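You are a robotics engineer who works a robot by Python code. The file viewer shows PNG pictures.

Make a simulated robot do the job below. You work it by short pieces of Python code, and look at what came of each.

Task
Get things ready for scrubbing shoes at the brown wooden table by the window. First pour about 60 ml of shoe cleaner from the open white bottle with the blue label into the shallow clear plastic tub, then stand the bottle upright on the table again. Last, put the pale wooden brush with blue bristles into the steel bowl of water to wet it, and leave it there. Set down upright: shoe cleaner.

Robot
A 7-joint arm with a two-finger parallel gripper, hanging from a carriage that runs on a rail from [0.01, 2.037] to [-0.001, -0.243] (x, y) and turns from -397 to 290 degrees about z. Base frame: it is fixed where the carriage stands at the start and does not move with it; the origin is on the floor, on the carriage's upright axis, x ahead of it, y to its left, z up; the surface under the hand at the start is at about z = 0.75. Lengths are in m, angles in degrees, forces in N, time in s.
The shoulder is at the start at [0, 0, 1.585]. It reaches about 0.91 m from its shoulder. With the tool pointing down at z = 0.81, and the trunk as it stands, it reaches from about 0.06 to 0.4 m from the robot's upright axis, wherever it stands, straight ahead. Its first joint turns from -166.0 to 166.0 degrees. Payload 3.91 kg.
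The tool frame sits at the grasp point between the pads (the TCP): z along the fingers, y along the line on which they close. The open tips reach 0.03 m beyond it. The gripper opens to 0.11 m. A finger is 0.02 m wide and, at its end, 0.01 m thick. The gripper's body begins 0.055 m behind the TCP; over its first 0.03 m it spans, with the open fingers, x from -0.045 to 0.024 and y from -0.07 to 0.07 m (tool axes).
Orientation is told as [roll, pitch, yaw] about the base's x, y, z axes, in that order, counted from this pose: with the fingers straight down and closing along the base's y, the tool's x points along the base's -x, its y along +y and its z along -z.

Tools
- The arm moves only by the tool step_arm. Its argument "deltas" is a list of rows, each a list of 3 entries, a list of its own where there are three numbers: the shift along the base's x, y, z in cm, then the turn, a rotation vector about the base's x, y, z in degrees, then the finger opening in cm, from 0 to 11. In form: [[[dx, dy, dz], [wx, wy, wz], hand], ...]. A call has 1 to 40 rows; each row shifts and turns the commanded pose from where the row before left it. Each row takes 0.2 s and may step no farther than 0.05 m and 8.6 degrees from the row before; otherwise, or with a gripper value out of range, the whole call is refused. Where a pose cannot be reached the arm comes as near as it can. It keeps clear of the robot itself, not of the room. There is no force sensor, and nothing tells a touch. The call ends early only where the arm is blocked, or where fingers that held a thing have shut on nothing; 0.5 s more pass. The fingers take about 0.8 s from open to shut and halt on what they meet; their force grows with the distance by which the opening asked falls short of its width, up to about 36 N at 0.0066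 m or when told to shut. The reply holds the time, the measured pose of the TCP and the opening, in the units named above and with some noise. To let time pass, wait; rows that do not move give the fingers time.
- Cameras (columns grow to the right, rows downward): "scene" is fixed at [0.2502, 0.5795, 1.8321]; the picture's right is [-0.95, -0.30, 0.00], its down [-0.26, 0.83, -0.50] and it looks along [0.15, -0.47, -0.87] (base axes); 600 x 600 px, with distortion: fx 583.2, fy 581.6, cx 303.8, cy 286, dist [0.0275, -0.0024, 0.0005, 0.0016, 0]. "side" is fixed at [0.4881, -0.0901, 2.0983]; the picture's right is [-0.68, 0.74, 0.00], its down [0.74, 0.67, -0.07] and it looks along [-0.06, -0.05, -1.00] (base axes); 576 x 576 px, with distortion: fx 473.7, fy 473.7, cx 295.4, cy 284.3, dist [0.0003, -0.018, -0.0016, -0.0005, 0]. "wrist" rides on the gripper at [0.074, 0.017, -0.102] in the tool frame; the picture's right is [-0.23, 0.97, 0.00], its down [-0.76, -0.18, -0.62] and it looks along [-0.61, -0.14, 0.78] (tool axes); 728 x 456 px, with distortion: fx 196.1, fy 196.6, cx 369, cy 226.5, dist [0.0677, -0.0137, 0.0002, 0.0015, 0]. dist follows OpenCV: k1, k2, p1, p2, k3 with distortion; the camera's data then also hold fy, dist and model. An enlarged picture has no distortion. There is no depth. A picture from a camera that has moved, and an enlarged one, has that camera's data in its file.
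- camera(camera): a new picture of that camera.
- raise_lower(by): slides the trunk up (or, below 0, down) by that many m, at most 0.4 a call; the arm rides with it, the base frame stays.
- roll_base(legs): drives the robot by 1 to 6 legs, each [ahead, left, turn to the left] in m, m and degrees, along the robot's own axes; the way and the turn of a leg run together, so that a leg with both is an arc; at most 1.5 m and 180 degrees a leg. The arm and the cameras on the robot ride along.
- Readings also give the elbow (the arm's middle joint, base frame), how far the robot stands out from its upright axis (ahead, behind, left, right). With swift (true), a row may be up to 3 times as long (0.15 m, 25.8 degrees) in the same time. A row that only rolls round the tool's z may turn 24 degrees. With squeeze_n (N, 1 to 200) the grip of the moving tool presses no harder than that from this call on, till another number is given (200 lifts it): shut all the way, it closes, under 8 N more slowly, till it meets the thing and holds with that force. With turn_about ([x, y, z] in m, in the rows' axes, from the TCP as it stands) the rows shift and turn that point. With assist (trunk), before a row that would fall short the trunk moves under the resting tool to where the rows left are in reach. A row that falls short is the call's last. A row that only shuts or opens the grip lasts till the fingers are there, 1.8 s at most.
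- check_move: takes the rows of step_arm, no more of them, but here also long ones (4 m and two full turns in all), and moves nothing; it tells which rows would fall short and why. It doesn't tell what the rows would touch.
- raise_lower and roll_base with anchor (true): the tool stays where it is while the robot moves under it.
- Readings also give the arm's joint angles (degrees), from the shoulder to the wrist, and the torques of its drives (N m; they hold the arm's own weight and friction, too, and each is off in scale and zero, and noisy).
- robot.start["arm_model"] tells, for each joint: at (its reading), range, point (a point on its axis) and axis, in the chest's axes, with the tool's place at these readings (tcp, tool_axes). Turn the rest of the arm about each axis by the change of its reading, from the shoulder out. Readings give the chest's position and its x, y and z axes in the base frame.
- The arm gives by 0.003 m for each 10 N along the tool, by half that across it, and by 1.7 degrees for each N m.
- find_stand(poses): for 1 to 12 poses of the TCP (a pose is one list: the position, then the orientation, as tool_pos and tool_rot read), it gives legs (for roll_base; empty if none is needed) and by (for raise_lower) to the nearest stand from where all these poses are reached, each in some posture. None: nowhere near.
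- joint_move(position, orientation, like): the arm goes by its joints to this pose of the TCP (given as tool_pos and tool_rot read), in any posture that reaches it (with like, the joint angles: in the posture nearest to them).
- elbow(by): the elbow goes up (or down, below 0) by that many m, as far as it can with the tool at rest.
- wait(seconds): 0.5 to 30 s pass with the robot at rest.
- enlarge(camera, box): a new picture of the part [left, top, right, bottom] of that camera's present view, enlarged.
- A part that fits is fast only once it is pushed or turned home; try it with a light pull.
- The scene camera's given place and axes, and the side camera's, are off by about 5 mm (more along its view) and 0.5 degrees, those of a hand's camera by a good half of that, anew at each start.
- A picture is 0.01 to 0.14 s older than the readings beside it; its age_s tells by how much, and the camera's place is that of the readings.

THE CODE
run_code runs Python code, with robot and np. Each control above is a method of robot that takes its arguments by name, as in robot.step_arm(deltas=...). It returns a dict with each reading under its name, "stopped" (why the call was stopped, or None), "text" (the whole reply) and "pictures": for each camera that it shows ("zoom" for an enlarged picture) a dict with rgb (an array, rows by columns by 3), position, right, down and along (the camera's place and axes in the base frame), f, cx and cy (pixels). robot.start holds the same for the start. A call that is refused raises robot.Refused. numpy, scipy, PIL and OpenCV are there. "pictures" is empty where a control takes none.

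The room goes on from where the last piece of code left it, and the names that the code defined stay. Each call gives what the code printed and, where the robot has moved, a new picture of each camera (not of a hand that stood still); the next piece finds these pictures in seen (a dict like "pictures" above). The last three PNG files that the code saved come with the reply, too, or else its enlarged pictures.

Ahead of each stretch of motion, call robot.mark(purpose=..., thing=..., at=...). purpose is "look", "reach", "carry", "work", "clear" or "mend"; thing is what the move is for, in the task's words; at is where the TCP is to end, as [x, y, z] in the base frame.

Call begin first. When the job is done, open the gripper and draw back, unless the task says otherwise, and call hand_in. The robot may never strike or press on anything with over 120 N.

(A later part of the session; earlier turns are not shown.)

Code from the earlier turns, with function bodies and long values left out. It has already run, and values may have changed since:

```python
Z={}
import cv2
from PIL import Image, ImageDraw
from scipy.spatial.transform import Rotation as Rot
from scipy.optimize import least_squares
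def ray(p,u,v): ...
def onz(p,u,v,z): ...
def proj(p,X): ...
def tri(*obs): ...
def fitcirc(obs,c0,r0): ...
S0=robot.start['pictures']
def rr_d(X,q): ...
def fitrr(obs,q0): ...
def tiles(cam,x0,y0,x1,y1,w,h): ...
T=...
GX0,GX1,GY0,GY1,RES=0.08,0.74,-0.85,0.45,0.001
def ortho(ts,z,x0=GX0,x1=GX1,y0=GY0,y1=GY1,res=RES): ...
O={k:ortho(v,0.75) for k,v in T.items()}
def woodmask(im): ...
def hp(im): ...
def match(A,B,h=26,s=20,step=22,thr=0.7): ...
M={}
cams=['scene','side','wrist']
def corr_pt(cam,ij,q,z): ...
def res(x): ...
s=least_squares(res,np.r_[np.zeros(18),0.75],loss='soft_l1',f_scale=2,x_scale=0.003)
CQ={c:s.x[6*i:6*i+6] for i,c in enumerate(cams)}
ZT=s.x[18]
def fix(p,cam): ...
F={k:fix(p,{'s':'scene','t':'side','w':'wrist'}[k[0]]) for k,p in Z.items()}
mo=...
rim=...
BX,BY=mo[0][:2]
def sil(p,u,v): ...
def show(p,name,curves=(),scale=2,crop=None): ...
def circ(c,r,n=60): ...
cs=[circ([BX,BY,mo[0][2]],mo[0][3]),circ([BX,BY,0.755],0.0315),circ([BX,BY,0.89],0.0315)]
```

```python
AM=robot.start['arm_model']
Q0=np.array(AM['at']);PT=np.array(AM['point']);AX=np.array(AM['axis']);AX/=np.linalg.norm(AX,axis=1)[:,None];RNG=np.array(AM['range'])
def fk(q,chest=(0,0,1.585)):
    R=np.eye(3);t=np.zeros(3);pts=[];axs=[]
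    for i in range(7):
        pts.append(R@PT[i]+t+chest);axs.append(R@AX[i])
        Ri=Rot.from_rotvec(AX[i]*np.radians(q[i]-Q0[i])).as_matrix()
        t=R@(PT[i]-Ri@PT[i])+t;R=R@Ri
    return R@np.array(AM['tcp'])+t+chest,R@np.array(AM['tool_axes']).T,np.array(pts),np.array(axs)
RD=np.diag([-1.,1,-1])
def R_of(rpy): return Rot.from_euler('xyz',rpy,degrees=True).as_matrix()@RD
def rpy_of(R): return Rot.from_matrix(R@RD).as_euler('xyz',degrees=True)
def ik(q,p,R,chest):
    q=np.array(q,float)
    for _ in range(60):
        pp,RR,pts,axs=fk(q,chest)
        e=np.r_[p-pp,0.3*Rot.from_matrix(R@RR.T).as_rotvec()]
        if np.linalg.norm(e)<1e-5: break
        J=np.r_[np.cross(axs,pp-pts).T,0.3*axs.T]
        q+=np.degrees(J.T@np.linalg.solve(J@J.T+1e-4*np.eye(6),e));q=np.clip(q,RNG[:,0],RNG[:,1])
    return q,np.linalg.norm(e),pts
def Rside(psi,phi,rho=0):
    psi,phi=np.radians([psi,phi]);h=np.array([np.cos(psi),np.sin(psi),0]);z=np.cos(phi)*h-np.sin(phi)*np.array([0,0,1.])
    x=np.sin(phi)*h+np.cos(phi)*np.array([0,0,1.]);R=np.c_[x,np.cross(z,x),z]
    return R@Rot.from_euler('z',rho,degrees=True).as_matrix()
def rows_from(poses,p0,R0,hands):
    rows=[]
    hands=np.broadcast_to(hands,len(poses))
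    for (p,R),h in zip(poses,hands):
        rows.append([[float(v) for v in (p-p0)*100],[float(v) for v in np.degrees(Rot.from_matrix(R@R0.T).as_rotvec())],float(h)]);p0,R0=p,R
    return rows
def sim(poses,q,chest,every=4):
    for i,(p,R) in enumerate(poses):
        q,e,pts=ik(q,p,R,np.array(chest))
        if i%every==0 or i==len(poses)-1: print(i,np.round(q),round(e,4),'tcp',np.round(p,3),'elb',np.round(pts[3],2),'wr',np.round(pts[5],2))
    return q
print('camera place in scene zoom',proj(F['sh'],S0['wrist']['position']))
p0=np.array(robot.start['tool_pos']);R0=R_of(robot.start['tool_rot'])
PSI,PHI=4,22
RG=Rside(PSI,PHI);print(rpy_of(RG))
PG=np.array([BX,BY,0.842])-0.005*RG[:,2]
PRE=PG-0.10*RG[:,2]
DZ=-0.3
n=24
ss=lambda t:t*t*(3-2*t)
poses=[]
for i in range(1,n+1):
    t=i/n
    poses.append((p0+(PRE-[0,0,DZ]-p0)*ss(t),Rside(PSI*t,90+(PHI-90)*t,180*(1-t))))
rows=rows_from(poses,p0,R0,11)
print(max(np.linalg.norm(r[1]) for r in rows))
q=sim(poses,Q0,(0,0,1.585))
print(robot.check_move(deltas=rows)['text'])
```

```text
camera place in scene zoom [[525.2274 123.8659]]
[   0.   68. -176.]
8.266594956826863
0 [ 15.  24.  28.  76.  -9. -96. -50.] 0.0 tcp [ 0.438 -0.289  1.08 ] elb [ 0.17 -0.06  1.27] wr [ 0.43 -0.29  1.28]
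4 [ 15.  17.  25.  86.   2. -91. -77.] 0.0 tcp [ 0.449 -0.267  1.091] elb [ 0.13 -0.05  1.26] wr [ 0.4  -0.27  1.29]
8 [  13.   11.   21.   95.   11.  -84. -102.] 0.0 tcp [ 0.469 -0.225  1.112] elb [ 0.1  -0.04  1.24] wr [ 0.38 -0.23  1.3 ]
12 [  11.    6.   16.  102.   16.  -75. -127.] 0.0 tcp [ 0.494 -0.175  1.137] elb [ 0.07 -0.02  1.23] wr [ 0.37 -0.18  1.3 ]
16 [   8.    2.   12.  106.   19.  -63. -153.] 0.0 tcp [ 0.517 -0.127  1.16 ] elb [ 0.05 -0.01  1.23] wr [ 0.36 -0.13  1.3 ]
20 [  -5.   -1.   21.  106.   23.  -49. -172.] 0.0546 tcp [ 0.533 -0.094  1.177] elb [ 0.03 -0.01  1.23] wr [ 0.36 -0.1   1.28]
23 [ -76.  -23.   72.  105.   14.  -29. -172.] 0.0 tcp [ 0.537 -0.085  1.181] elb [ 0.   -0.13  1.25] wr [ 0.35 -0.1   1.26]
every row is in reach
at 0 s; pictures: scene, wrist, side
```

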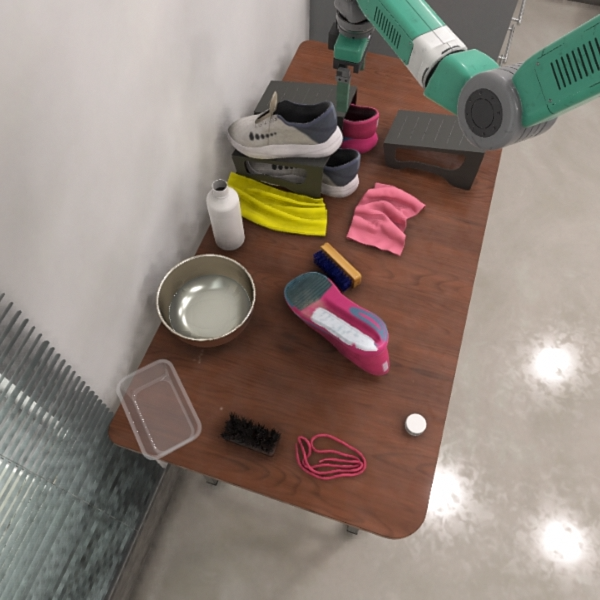

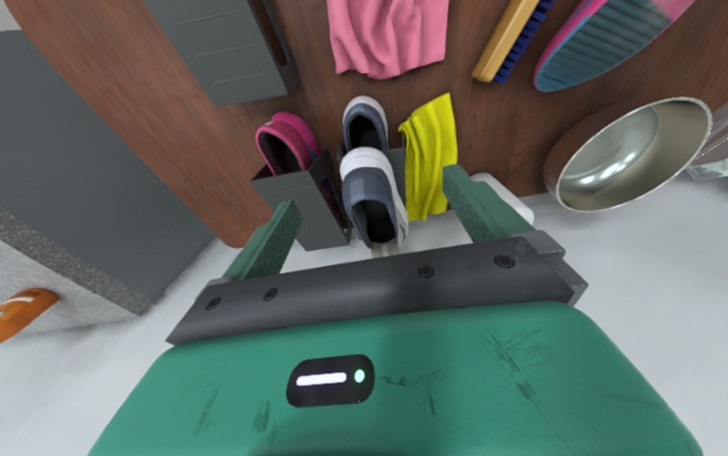

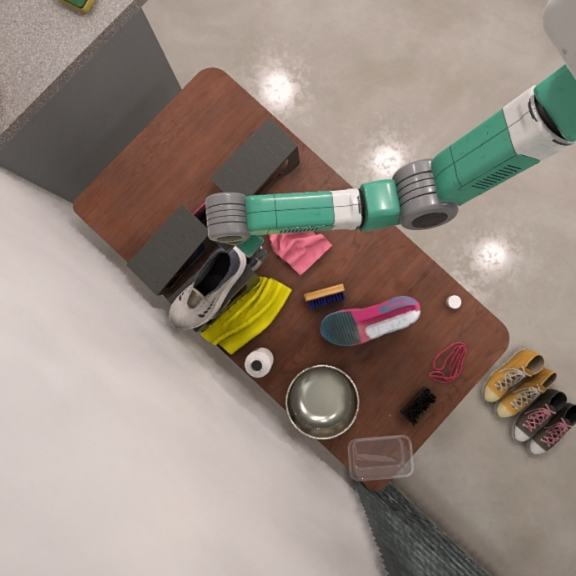

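```python
Sc=fix(S0['scene'],'scene');Sd=fix(S0['side'],'side')
print('wall foot',onz(Sc,165,470,0),onz(Sc,112,598,0),onz(Sc,178,475,0),onz(Sd,392,484,0),onz(Sd,490,574,0))
rim=fitrr([(F['tt'],[(150,168),(280,158),(420,148),(460,162),(477,200),(484,280),(490,350),(478,385),(440,404),(300,415),(160,425),(122,411),(106,375),(93,220),(107,186)]),
 (F['st'],[(290,49),(200,92),(118,133),(88,172),(82,205),(150,372),(218,525),(250,548),(290,545),(390,492),(478,443),(507,395),(497,348),(425,200),(360,70),(325,46)])],[0.606,0.337,0.795,2.39,0.087,0.056,0.024]);print(rim)
TUB=rim[0]
PSI,PHI=-14,25
RG=Rside(PSI,PHI)
GZ=0.86
PG=np.array([BX,BY,GZ])-0.007*RG[:,2]
PRE=PG-0.075*RG[:,2]
DZ=-0.27
def trap(t,a=0.2):
    t=np.clip(t,0,1);v=1/(1-a)
    return v*t*t/(2*a) if t<a else (1-v*(1-t)**2/(2*a) if t>1-a else v*(t-a/2))
n=27
poses=[]
for i in range(1,n+1):
    t=trap(i/n,0.15)
    poses.append((p0+(PRE-[0,0,DZ]-p0)*t,Rside(PSI*t,90+(PHI-90)*t,180*(1-t))))
rows=rows_from(poses,p0,R0,np.linspace(11,10,n).round(0))
print(max(np.linalg.norm(r[1]) for r in rows))
q=sim(poses,Q0,(0,0,1.585))
CH=(0,0,1.585+DZ)
app=[(PRE+(PG-PRE)*t,RG) for t in np.linspace(0.25,1,4)]
q=sim(app,q,CH)
Rz=lambda a:Rot.from_euler('z',a,degrees=True).as_matrix()
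Ry=lambda a:Rot.from_euler('y',a,degrees=True).as_matrix()
HB=0.186
# tool pose in the bottle's frame (origin at its base, x along the approach)
RB0=Rz(PSI);pB0=np.array([BX,BY,ZT]);tB=RB0.T@(PG-pB0);RtB=RB0.T@RG
def tool_of(pB,RB): return pB+RB@tB,RB@RtB
BETA,DELTA=-60,-62
lipB=np.array([0.0145*np.cos(np.radians(BETA)),0.0145*np.sin(np.radians(BETA)),HB])
def pour_pose(th,lip):
    RB=Rz(DELTA)@Ry(th)@Rz(-BETA);return tool_of(np.array(lip)-RB@lipB,RB)
car=[tool_of(pB0+[0,0,h],RB0) for h in (0.04,0.08,0.12)]+[tool_of(np.array([BX-0.03*t,BY+0.42*t,ZT+0.12]),Rz(PSI+(DELTA-BETA-PSI)*t)) for t in np.linspace(0.1,1,10)]
q=sim(car,q,CH)
po=[pour_pose(th,[TUB[0],TUB[1],z]) for th,z in zip(range(8,97,8),[1.04,1.02,1.0,0.97,0.94,0.915,0.895,0.875,0.86,0.85,0.845,0.845])]
q=sim(po,q,CH,2)
print(robot.check_move(deltas=rows)['text'])
allp=poses[2::3]+[(p-[0,0,DZ],R) for p,R in app[-1:]+car[2::2]+po]
print(len(allp),robot.check_move(deltas=rows_from(allp,p0,R0,10))['text'])
```

```text
wall foot [0.7764 0.323  0.    ] [0.7705 0.6796 0.    ] [0.7325 0.3246 0.    ] [0.7302 0.7087 0.    ] [0.7291 1.2753 0.    ]
(array([0.6069, 0.3368, 0.7959, 2.3901, 0.0872, 0.0564, 0.0246]), np.float64(0.0014062561486047724))
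8.048774055733958
0 [ 14.  26.  29.  74. -12. -97. -43.] 0.0 tcp [ 0.438 -0.288  1.08 ] elb [ 0.17 -0.06  1.28] wr [ 0.44 -0.29  1.28]
4 [ 12.  21.  26.  83.  -4. -94. -59.] 0.0 tcp [ 0.454 -0.26   1.09 ] elb [ 0.15 -0.05  1.26] wr [ 0.42 -0.26  1.29]
8 [ 10.  14.  22.  92.   4. -87. -82.] 0.0 tcp [ 0.475 -0.22   1.105] elb [ 0.11 -0.03  1.25] wr [ 0.41 -0.21  1.3 ]
12 [   8.    8.   17.   98.    7.  -76. -105.] 0.0 tcp [ 0.497 -0.18   1.12 ] elb [ 0.08 -0.02  1.24] wr [ 0.39 -0.17  1.3 ]
16 [   5.    3.   12.  102.    6.  -63. -127.] 0.0 tcp [ 0.519 -0.14   1.135] elb [ 0.06 -0.01  1.23] wr [ 0.38 -0.12  1.29]
20 [   2.    1.    8.  103.   -2.  -49. -147.] 0.0 tcp [ 0.541 -0.1    1.15 ] elb [ 0.04 -0.01  1.23] wr [ 0.38 -0.07  1.27]
24 [  -1.   -0.    5.  100.  -15.  -38. -159.] 0.0 tcp [ 0.56  -0.065  1.163] elb [ 0.04 -0.    1.23] wr [ 0.38 -0.02  1.25]
26 [  -2.   -0.    4.  100.  -18.  -37. -160.] 0.0 tcp [ 0.562 -0.06   1.165] elb [ 0.04 -0.    1.23] wr [ 0.38 -0.02  1.25]
0 [  -2.    2.    4.   96.  -18.  -35. -161.] 0.0 tcp [ 0.579 -0.064  0.887] elb [ 0.05 -0.    0.96] wr [ 0.4  -0.02  0.97]
3 [  -0.   11.    5.   82.  -18.  -29. -161.] 0.0 tcp [ 0.628 -0.077  0.863] elb [ 0.1  -0.    0.97] wr [ 0.45 -0.03  0.95]
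0 [   0.   11.    5.   88.  -15.  -35. -164.] 0.0 tcp [ 0.628 -0.077  0.903] elb [ 0.1  -0.    0.97] wr [ 0.45 -0.03  0.99]
4 [  -6.   12.    1.  100.  -21.  -50. -159.] 0.0 tcp [0.622 0.007 0.983] elb [0.11 0.01 0.97] wr [0.44 0.04 1.07]
8 [ -20.   16.   -6.   95.  -35.  -56. -142.] 0.0 tcp [0.61  0.175 0.983] elb [0.12 0.05 0.98] wr [0.43 0.2  1.07]
12 [ -32.   28.  -12.   77.  -43.  -60. -126.] 0.0 tcp [0.598 0.342 0.983] elb [0.16 0.11 1.02] wr [0.41 0.35 1.07]
0 [ -34.   28.  -11.   77.  -38.  -60. -122.] 0.0 tcp [0.589 0.359 0.969] elb [0.16 0.12 1.02] wr [0.41 0.35 1.07]
2 [ -34.   27.   -8.   76.  -27.  -56. -117.] 0.0 tcp [0.58  0.375 0.939] elb [0.16 0.11 1.02] wr [0.42 0.34 1.06]
4 [ -34.   26.   -5.   72.  -15.  -48. -113.] 0.0 tcp [0.573 0.388 0.895] elb [0.15 0.11 1.01] wr [0.42 0.33 1.02]
6 [ -33.   25.   -3.   68.    0.  -41. -114.] 0.0 tcp [0.569 0.397 0.868] elb [0.15 0.1  1.01] wr [0.44 0.3  0.99]
8 [ -30.   25.   -2.   65.   21.  -36. -120.] 0.0 tcp [0.566 0.401 0.854] elb [0.16 0.09 1.01] wr [0.45 0.28 0.97]
10 [ -27.   25.   -2.   62.   43.  -36. -128.] 0.0 tcp [0.567 0.4   0.86 ] elb [0.16 0.09 1.01] wr [0.46 0.25 0.96]
11 [ -26.   25.   -1.   62.   53.  -37. -131.] 0.0 tcp [0.568 0.398 0.87 ] elb [0.17 0.08 1.01] wr [0.47 0.24 0.95]
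every row is in reach
28 every row is in reach
at 0 s; pictures: scene, wrist, side
```

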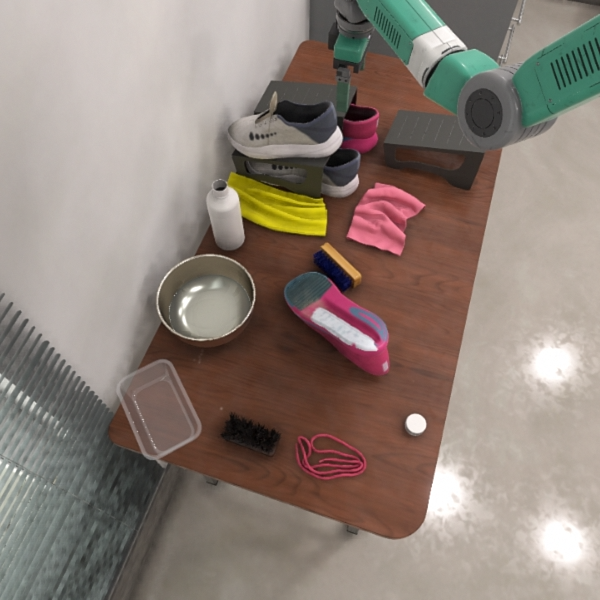

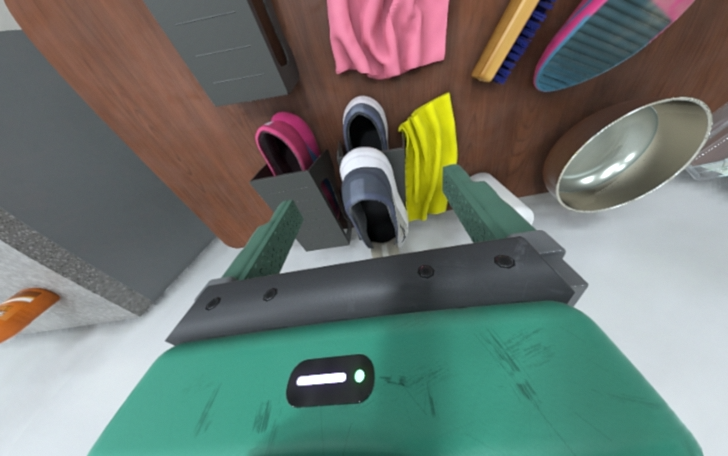

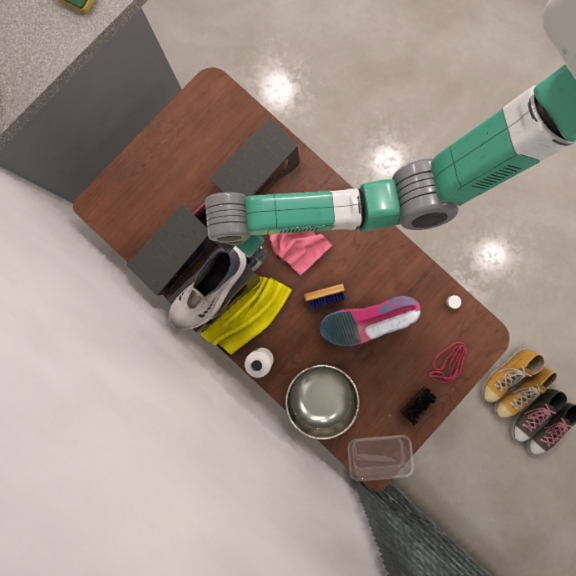

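```python
def avgzoom(cam,box,n=6):
    ps=[robot.enlarge(camera=cam,box=box)['pictures']['zoom'] for _ in range(n)]
    p=dict(ps[-1]);p['avg']=np.mean([x['rgb'].astype(float) for x in ps],0);p['rgb']=p['avg'].round().astype(np.uint8)
    for k in('position','right','down','along'): p[k]=np.mean([x[k] for x in ps],0)
    return p
REF={'side':avgzoom('side',[332,410,428,506]),'scene':avgzoom('scene',[108,358,210,460])}
BOT='open white bottle with the blue label'
CMD=[p0.copy(),R0.copy()];LOG=[]
def go(poses,hands,**kw):
    rows=rows_from(poses,CMD[0],CMD[1],hands)
    r=robot.step_arm(deltas=rows,**kw)
    CMD[0],CMD[1]=np.array(poses[-1][0]),poses[-1][1]
    LOG.append(r)
    print(r['text']);print('stopped',r['stopped'],'| err mm',np.round((np.array(r['tool_pos'])-CMD[0])*1000,1),'deg',np.round(np.degrees(Rot.from_matrix(R_of(r['tool_rot'])@CMD[1].T).as_rotvec()),2))
    return r
robot.mark(purpose='reach',thing=BOT,at=[float(v) for v in PG])
r=go(poses,11)
Image.fromarray(robot.camera(camera='wrist')['pictures']['wrist']['rgb']).save('a.png')
```

```text
time_s: 6.0
tool_pos: [0.564, -0.0607, 1.1655]
tool_rot: [-0.1, 65.0, 165.9]
finger_gap: 0.1097
joint angles: [-0.4, 0.1, 2.8, 99.9, -17.5, -36.7, -160.8]
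joint torques: [-0.33, 11.41, -0.01, 9.34, -0.33, 1.05, 0.11]
elbow: [0.0376, -0.0008, 1.2282]
joints allow a turn about the tool's z of: [330.0, -10.0]
trunk travel left (down, up): [-0.507, 0.073]
robot x, y, heading: [-0.0023, -0.0048, 0.1]
stands out: [0.61, 0.094, 0.094, 0.132]
chest position: [-0.0006, 0.0004, 1.5848]
chest axes: [[1.0, 0.0, 0.0], [0.0, 1.0, 0.0], [0.0, 0.0, 1.0]]
stopped None | err mm [ 1.6 -0.5  0.8] deg [ 0.04 -0.01 -0.01]
at 6 s; pictures: scene, wrist, side, a.png
```

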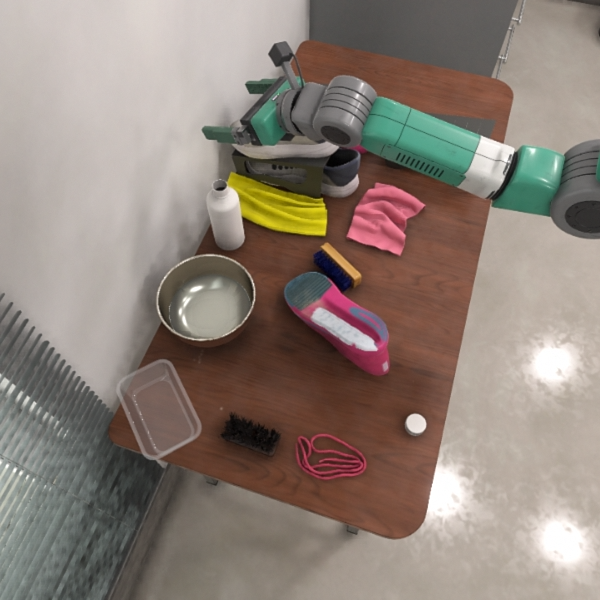

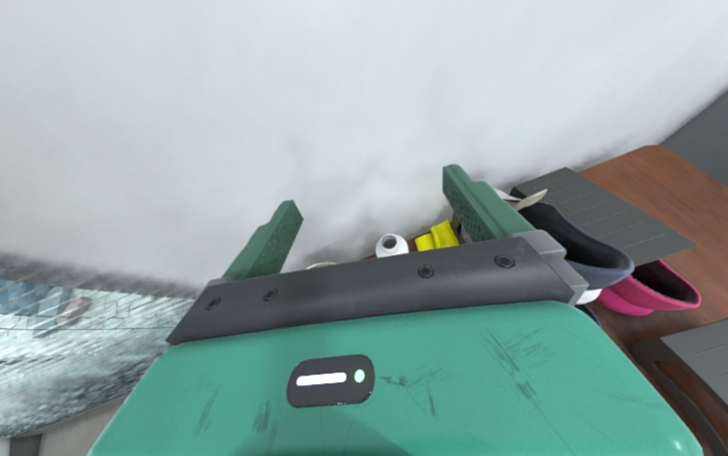

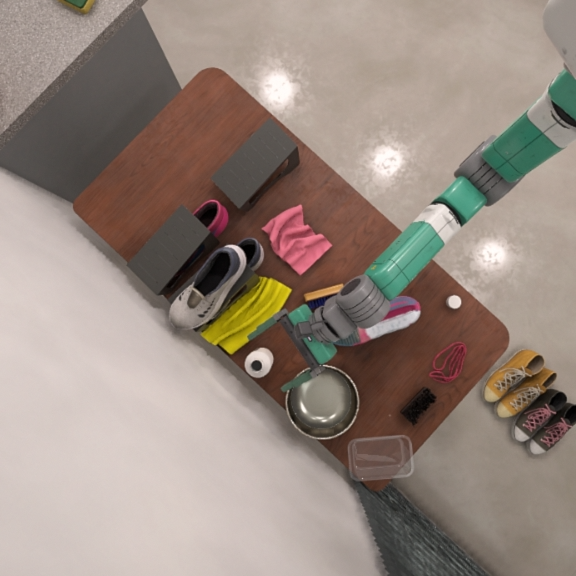

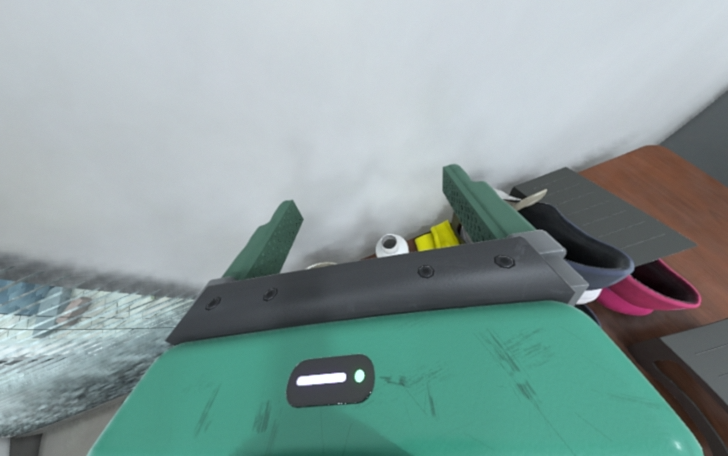

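```python
RWc=R0.T@Rot.from_rotvec(CQ['wrist'][3:]).as_matrix()@R0; tWc=R0.T@CQ['wrist'][:3]
def fixw(p,R=None):
    R=CMD[1] if R is None else R;p=dict(p);C=R@RWc@R.T
    p['position']=np.array(p['position'])+R@tWc
    for k in('right','down','along'): p[k]=C@np.array(p[k])
    return p
W1=fixw(avgzoom('wrist',[332,205,453,281],4))
show(W1,'a.png',[circ([BX,BY,0.9373],0.0155)],3,(240,140,480,340))
H1=fix(robot.enlarge(camera='scene',box=[190,20,390,220])['pictures']['zoom'],'scene')
def toolpts(pts,p=None,R=None):
    p=CMD[0] if p is None else p;R=CMD[1] if R is None else R
    return np.array(pts)@R.T+p
tips=[[sx*0.01,sy*y,0.03] for sx in(-1,1) for sy in(-1,1) for y in (0.055,0.065)]+[[0.074,0.017,-0.102]]
show(H1,'b.png',[toolpts(tips,np.array(r['tool_pos']))],2)
a=fix(robot.enlarge(camera='scene',box=[270,255,410,395])['pictures']['zoom'],'scene')
Image.fromarray(np.concatenate([ortho([fix(t,c) for t in T[c]],z,0.18,0.52,-0.15,0.2) for z in (0.82,) for c in('scene','side')]+[ortho([fix(t,c) for t in T[c]],0.85,0.18,0.52,-0.15,0.2) for c in('scene','side')],1)).save('c.png')
rr=robot.camera(camera='side');print(rr.keys(),rr['text'])
```

```text
dict_keys(['stopped', 'text', 'taken', 'pictures']) taken
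at 6 s; pictures: a.png, b.png, c.png
```

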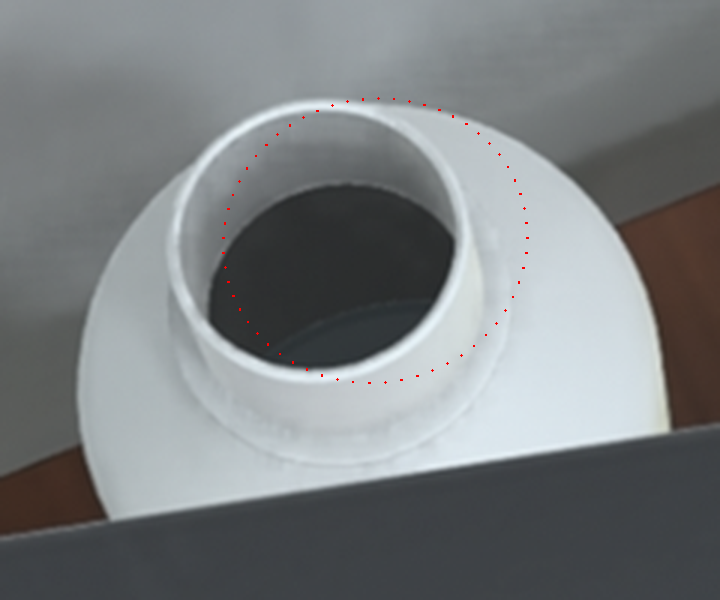

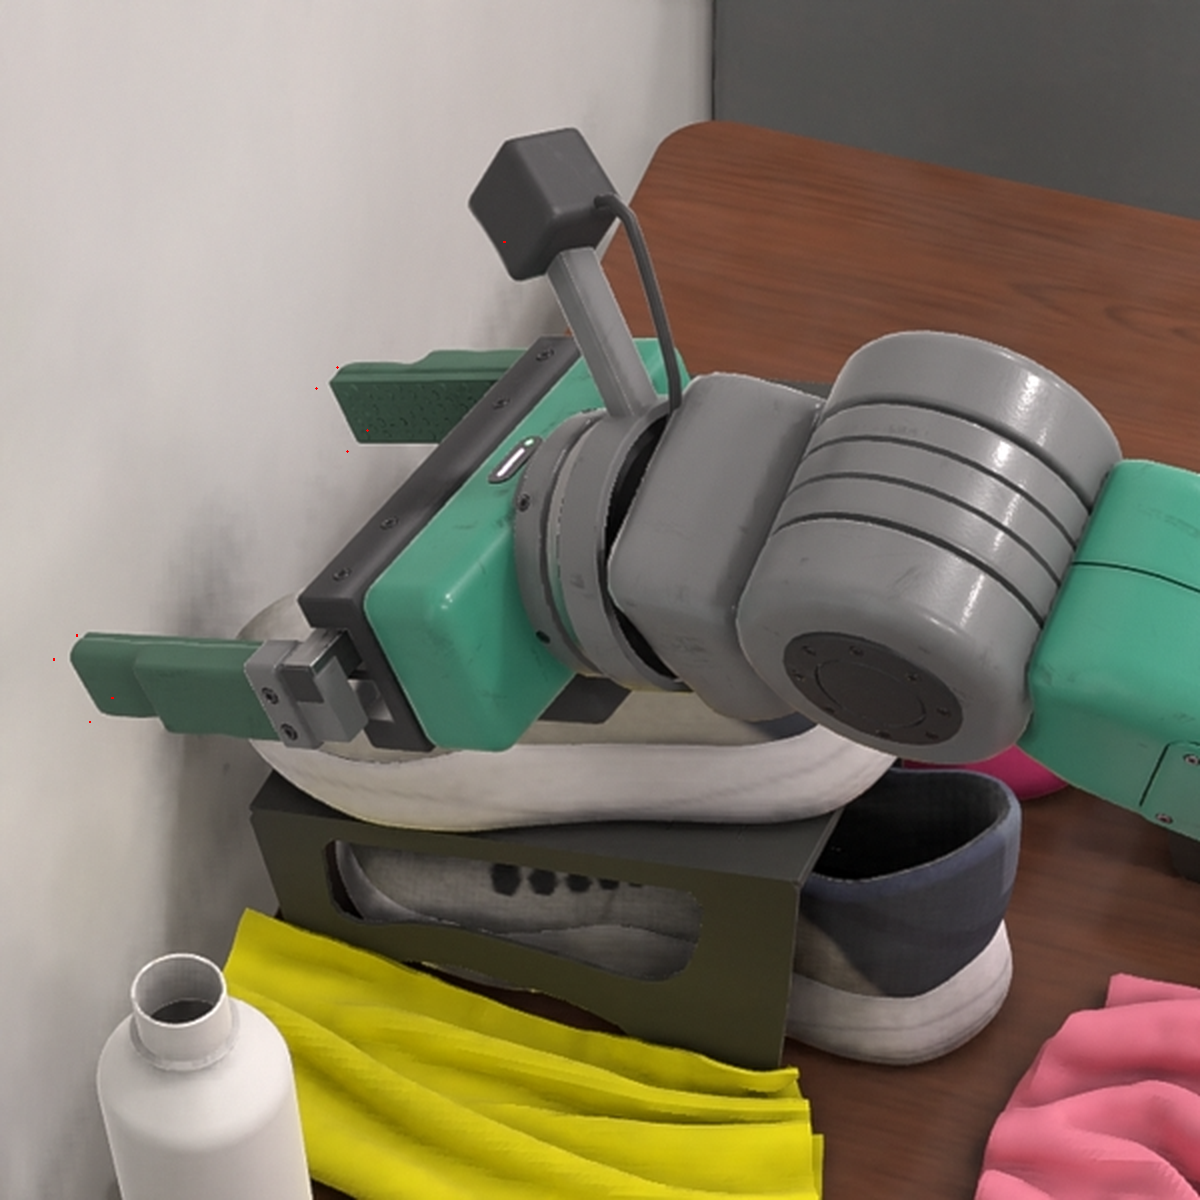

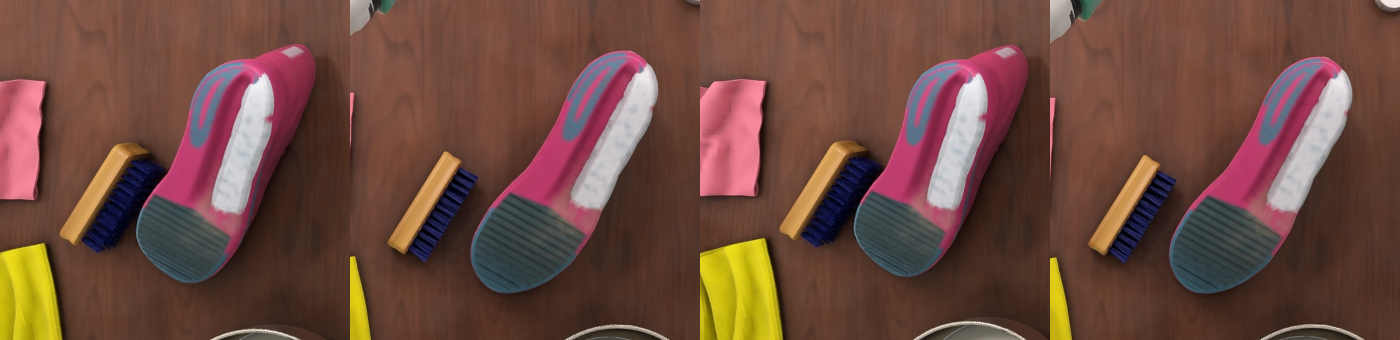

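```python
W1r=avgzoom('wrist',[332,205,453,281],12);R1=CMD[1].copy();P1=np.array(r['tool_pos'])
def enh(p,crop,scale,lo,hi,name,grid=None):
    a=p.get('avg',p['rgb'].astype(float))[crop[1]:crop[3],crop[0]:crop[2]]
    a=cv2.resize(a,None,fx=scale,fy=scale,interpolation=cv2.INTER_CUBIC)
    im=Image.fromarray((np.clip((a-lo)/(hi-lo),0,1)*255).astype(np.uint8));im.save(name);return im
enh(W1r,(285,160,405,280),8,30,90,'a.png')
enh(W1r,(285,160,405,280),8,100,230,'b.png')
H2r=robot.enlarge(camera='side',box=[235,295,345,405])['pictures']['zoom'];H2=fix(H2r,'side')
show(H2,'c.png',[toolpts(tips,P1)],2)
```

```text
at 6 s; pictures: a.png, b.png, c.png
```

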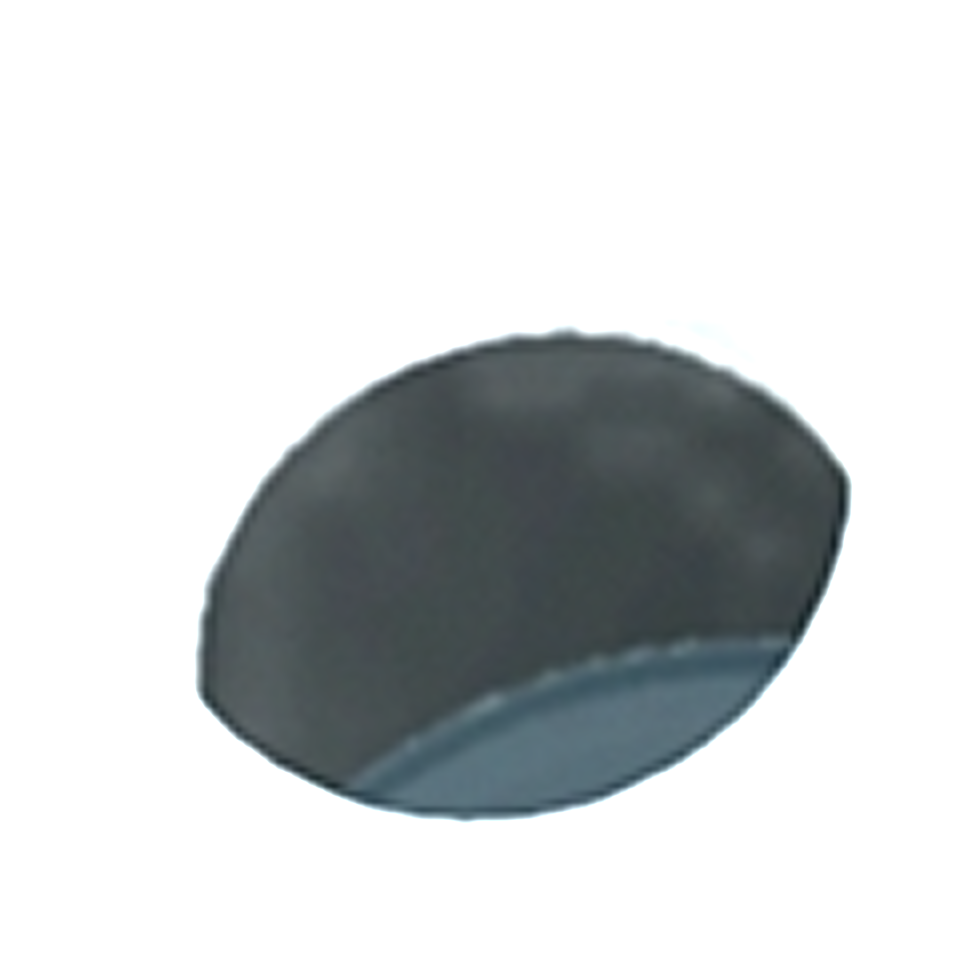

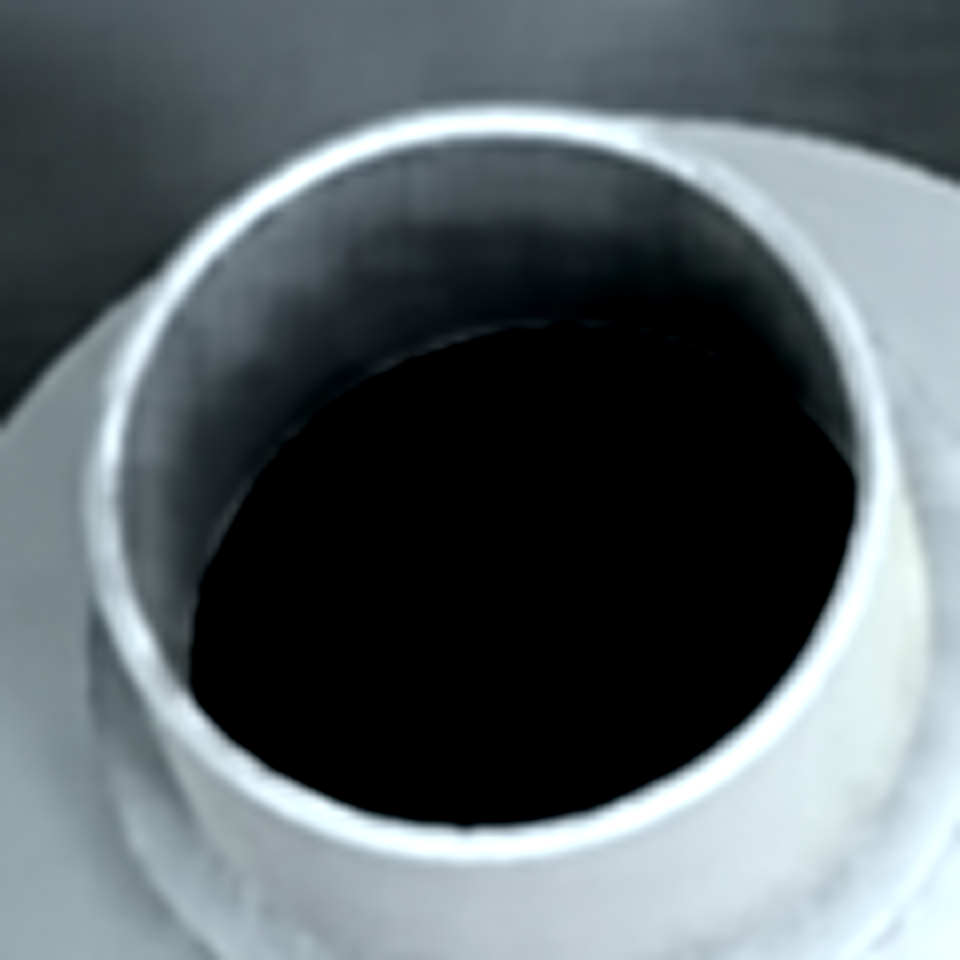

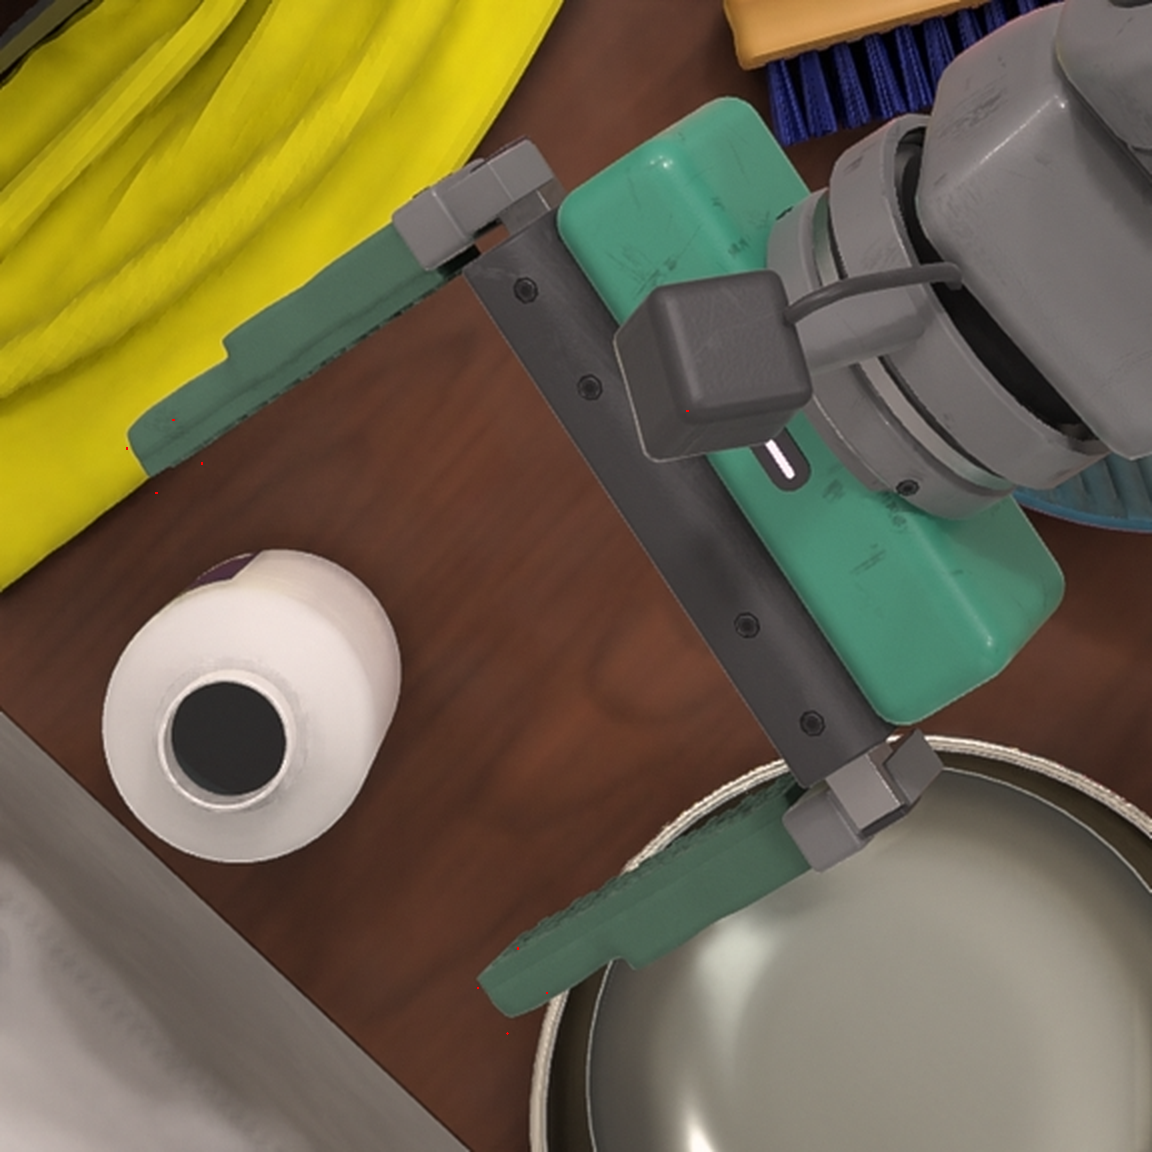

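```python
H1r=robot.enlarge(camera='scene',box=[190,20,390,220])['pictures']['zoom']
WS=avgzoom('wrist',[180,120,544,348],6)
Image.fromarray(WS['rgb']).resize((1456,912),Image.LANCZOS).save('a.png')
print(WS['position'],W1r['position'],R1.T@(WS['position']-P1),R0.T@(S0['wrist']['position']-p0))
mouth_px=np.array([(500,120),(300,175),(150,330),(105,500),(170,690),(310,810),(470,845),(680,785),(830,630),(878,470),(820,290),(660,155)])/8+[285,160]
liq_px=np.array([(365,775),(415,742),(495,700),(555,675),(600,660),(660,648),(740,641),(785,641)])/8+[285,160]
W1=fixw(W1r,R1)
def fitc_z(p,pts,z,r=None):
    X=np.array([onz(p,u,v,z) for u,v in pts])
    s=least_squares(lambda q:np.hypot(X[:,0]-q[0],X[:,1]-q[1])-q[2],[*X.mean(0)[:2],0.02]);return s.x,np.abs(s.fun).max()
c,e=fitc_z(W1,mouth_px,0.9373);print(c,e)
for rin in (0.030,0.031,0.032):
    s=least_squares(lambda z:[np.hypot(*(onz(W1,u,v,z[0])[:2]-c[:2]))-rin for u,v in liq_px],[0.85]);print(rin,s.x,s.fun,'vol',np.pi*rin**2*(s.x[0]-ZT-0.002)*1e6)
```

```text
[ 0.4994 -0.0621  1.2761] [ 0.4994 -0.0621  1.2761] [ 0.0739  0.017  -0.1032] [ 0.0732  0.0166 -0.1027]
[ 0.6368 -0.0728  0.0148] 0.0001719697459315033
0.03 [0.8363] [-0.0001 -0.0002 -0.0002 -0.      0.0001  0.0001  0.0001  0.0002] vol 235.18867663527985
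0.031 [0.8336] [-0.0001 -0.0002 -0.0001 -0.      0.0001  0.0001  0.0001  0.0001] vol 243.02949053965494
0.032 [0.8309] [-0.0002 -0.0002 -0.0001  0.      0.0001  0.0001  0.0001  0.0001] vol 250.34110932819624
at 6 s; pictures: a.png
```

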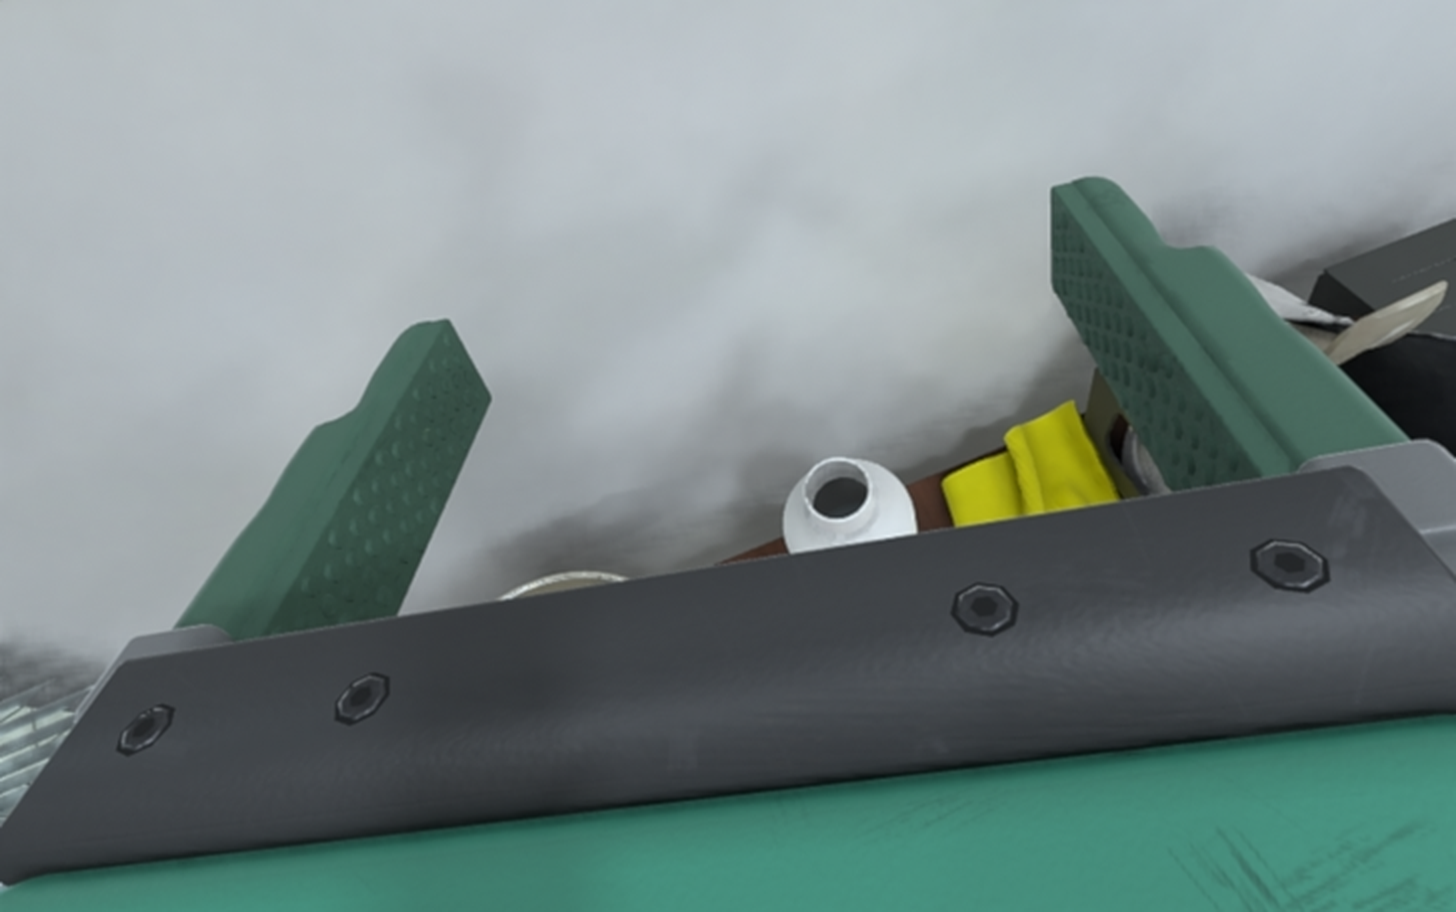

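```python
CAMT=np.array([0.0735,0.0168,-0.1025])
P1c=WS['position']-R1@CAMT;print(P1c,P1)
scr={'side':(H2r,np.array([(526,290),(590,387),(747,625),(812,722),(151,477),(477,979)])/2),
     'scene':(H1r,np.array([(545,354),(501,403),(389,523),(343,573),(330,383),(88,633)])/2),
     'wrist':(WS,np.array([(1290,565),(985,608),(362,698),(146,728),(1051,187),(447,319)])/2)}
def fixq(p,q,R=None):
    p=dict(p);C=Rot.from_rotvec(q[3:]).as_matrix();t=q[:3]
    if R is not None: A=R@R0.T;C=A@C@A.T;t=A@t
    p['position']=np.array(p['position'])+t
    for k in('right','down','along'): p[k]=C@np.array(p[k])
    return p
def res2(x):
    r=list(res(x[:19]));Q={c:x[6*i:6*i+6] for i,c in enumerate(cams)}
    sx,sz,y1,y2,tx,tz=x[19:25];m=x[25:28];dp=x[28:31]
    pts=toolpts([[sx,y1,sz],[sx,y2,sz],[sx,-y2,sz],[sx,-y1,sz],[tx,0.0549,tz],[tx,-0.0549,tz]],P1c+dp,R1)
    for c,(p,uv) in scr.items():
        pp=fixq(p,Q[c],R1 if c=='wrist' else None)
        if c=='wrist': pp['position']=pp['position']+dp
        r+=list(((proj(pp,pts)-uv)/0.8).ravel())
    r+=[(tx-0.009)/0.001,(tz-0.029)/0.001]+list(dp/0.0007)
    for pp,pts,rad in ((fixq(Z['tb'],Q['side']),[(280,266),(241,305),(318,305),(280,344)],0.0156),(fixq(Z['sb'],Q['scene']),[(270,86),(221,123),(316,120),(267,158)],0.0156),(fixq(W1r,Q['wrist'],R1),mouth_px,0.0149)):
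        r+=[(np.hypot(*(onz(pp,u,v,m[2])[:2]+(dp[:2] if rad<0.015 else 0)-m[:2]))-rad)/0.0003 for u,v in pts]
    return np.array(r)
x0=np.r_[np.concatenate([CQ[c] for c in cams]),ZT,0.02,-0.06,0.045,0.025,0.009,0.029,BX,BY,0.937,0,0,0]
s=least_squares(res2,x0,x_scale=0.003)
for i,c in enumerate(cams): print(c,s.x[6*i:6*i+3],np.degrees(s.x[6*i+3:6*i+6]))
print(s.x[18:]);print(np.round(s.fun[-80:],1))
sd=np.sqrt(np.diag(np.linalg.inv(s.jac.T@s.jac)));print(sd[18:],np.degrees(sd[15:18]))
BA=s.x.copy()
# volume kept against tilt
def prof(z,rin=0.0315,rn=0.0143):
    return np.interp(z,[0.002,0.006,0.140,0.147,0.153,0.163,0.165,0.186],[rin-0.003,rin,rin,rin-0.002,rin-0.007,rn+0.002,rn,rn])
def vol_at(th,head=0,rin=0.0315,rn=0.0143):
    z=np.linspace(0.002,0.186,800);r=prof(z,rin,rn);t=np.radians(th)
    # liquid where z cos t - x sin t < lip level + head
    x0=np.clip(((z-0.186)*np.cos(t)-head)/np.sin(t)+rn,-r,r)
    return float(np.trapezoid(r*r*np.arccos(x0/r)-x0*np.sqrt(r*r-x0*x0),z)*1e6)
for th in range(66,90,1): print(th,round(vol_at(th)),round(vol_at(th,0.002)),round(vol_at(th,0,0.030)))
```

```text
[ 0.5635 -0.0608  1.1662] [ 0.564  -0.0607  1.1655]
scene [ 0.004   0.0012 -0.0041] [-0.1125 -0.0107 -0.0676]
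side [-0.0033  0.001  -0.0063] [ 0.3672 -0.2559 -0.1255]
wrist [ 0.0015  0.003  -0.0013] [-0.2361 -0.0439 -0.177 ]
[ 0.7524  0.0231 -0.0644  0.0455  0.025   0.0096  0.0286  0.6353 -0.076   0.9381  0.0002 -0.0004 -0.0004]
[ 1.   0.3 -1.  -0.3 -0.  -0.2 -0.8  0.2 -1.6  1.  -0.7 -0.4  0.7  1.3 -0.6 -1.2 -0.2 -0.9  0.8  0.1  0.4  0.1  0.4  0.2  0.1 -0.   0.6  0.9  1.   0.1 -2.8
 -0.2  0.5 -0.2 -0.4  0.3 -0.1 -0.4  0.5 -0.9 -0.3  1.  -1.4 -0.1  0.9  0.2  0.7 -0.2 -0.9 -0.3 -0.7 -1.   0.4  2.1 -1.7  0.6 -0.4  0.3 -0.6 -0.5  0.1 -0.7
  0.1 -0.2 -1.5 -0.4 -0.3 -1.8 -0.4 -0.6 -1.  -0.7 -1.1 -0.5 -0.6 -1.3 -1.2 -0.2 -1.  -0.9]
[0.001  0.0006 0.0008 0.0002 0.0001 0.0006 0.0008 0.0007 0.0004 0.0009 0.0006 0.0005 0.0005] [0.0303 0.0452 0.0553]
66 429 438 391
67 424 433 387
68 418 428 382
69 412 423 376
70 406 417 370
71 398 410 364
72 390 403 356
73 381 394 348
74 370 385 339
75 359 374 328
76 345 362 316
77 330 348 303
78 314 333 288
79 297 317 272
80 280 300 256
81 262 282 239
82 244 264 222
83 226 246 204
84 208 228 187
85 189 209 170
86 172 191 153
87 154 173 136
88 136 156 119
89 119 138 103
at 6 s; pictures: none, as the robot has not moved
```

```python
CQ={c:BA[6*i:6*i+6] for i,c in enumerate(cams)};ZT=0.7518;BX,BY=BA[25:27];MZ=BA[27]
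def fixw(p,R=None): return fixq(p,CQ['wrist'],CMD[1] if R is None else R)
PG=np.array([BX,BY,GZ])-0.007*RG[:,2]
robot.mark(purpose='reach',thing=BOT,at=[float(v) for v in PG])
r=robot.raise_lower(by=DZ);print(r['text']);LOG.append(r)
CMD[0]=CMD[0]+[0,0,DZ]
W2=fixw(avgzoom('wrist',[248,0,490,152+100],3))
show(W2,'a.png',[circ([BX,BY,MZ],0.0155),circ([BX,BY,0.89],0.033),circ([BX,BY,GZ],0.033),circ([BX,BY,ZT+0.004],0.033)],2)
```

```text
time_s: 9.8
tool_pos: [0.5643, -0.0614, 0.8956]
tool_rot: [-0.2, 65.0, 165.8]
finger_gap: 0.1097
joint angles: [-0.3, 0.1, 2.8, 99.9, -17.5, -36.7, -160.8]
joint torques: [-0.29, 11.37, 0.29, 9.14, -0.33, 1.06, 0.1]
elbow: [0.0366, -0.0001, 0.9576]
trunk travel left (down, up): [-0.237, 0.343]
robot x, y, heading: [-0.0023, -0.0048, 0.1]
stands out: [0.61, 0.094, 0.094, 0.132]
chest position: [-0.0007, -0.0003, 1.3152]
chest axes: [[1.0, 0.0, 0.0], [0.0, 1.0, 0.0], [0.0, 0.0, 1.0]]
at 10 s; pictures: scene, wrist, side, a.png
```

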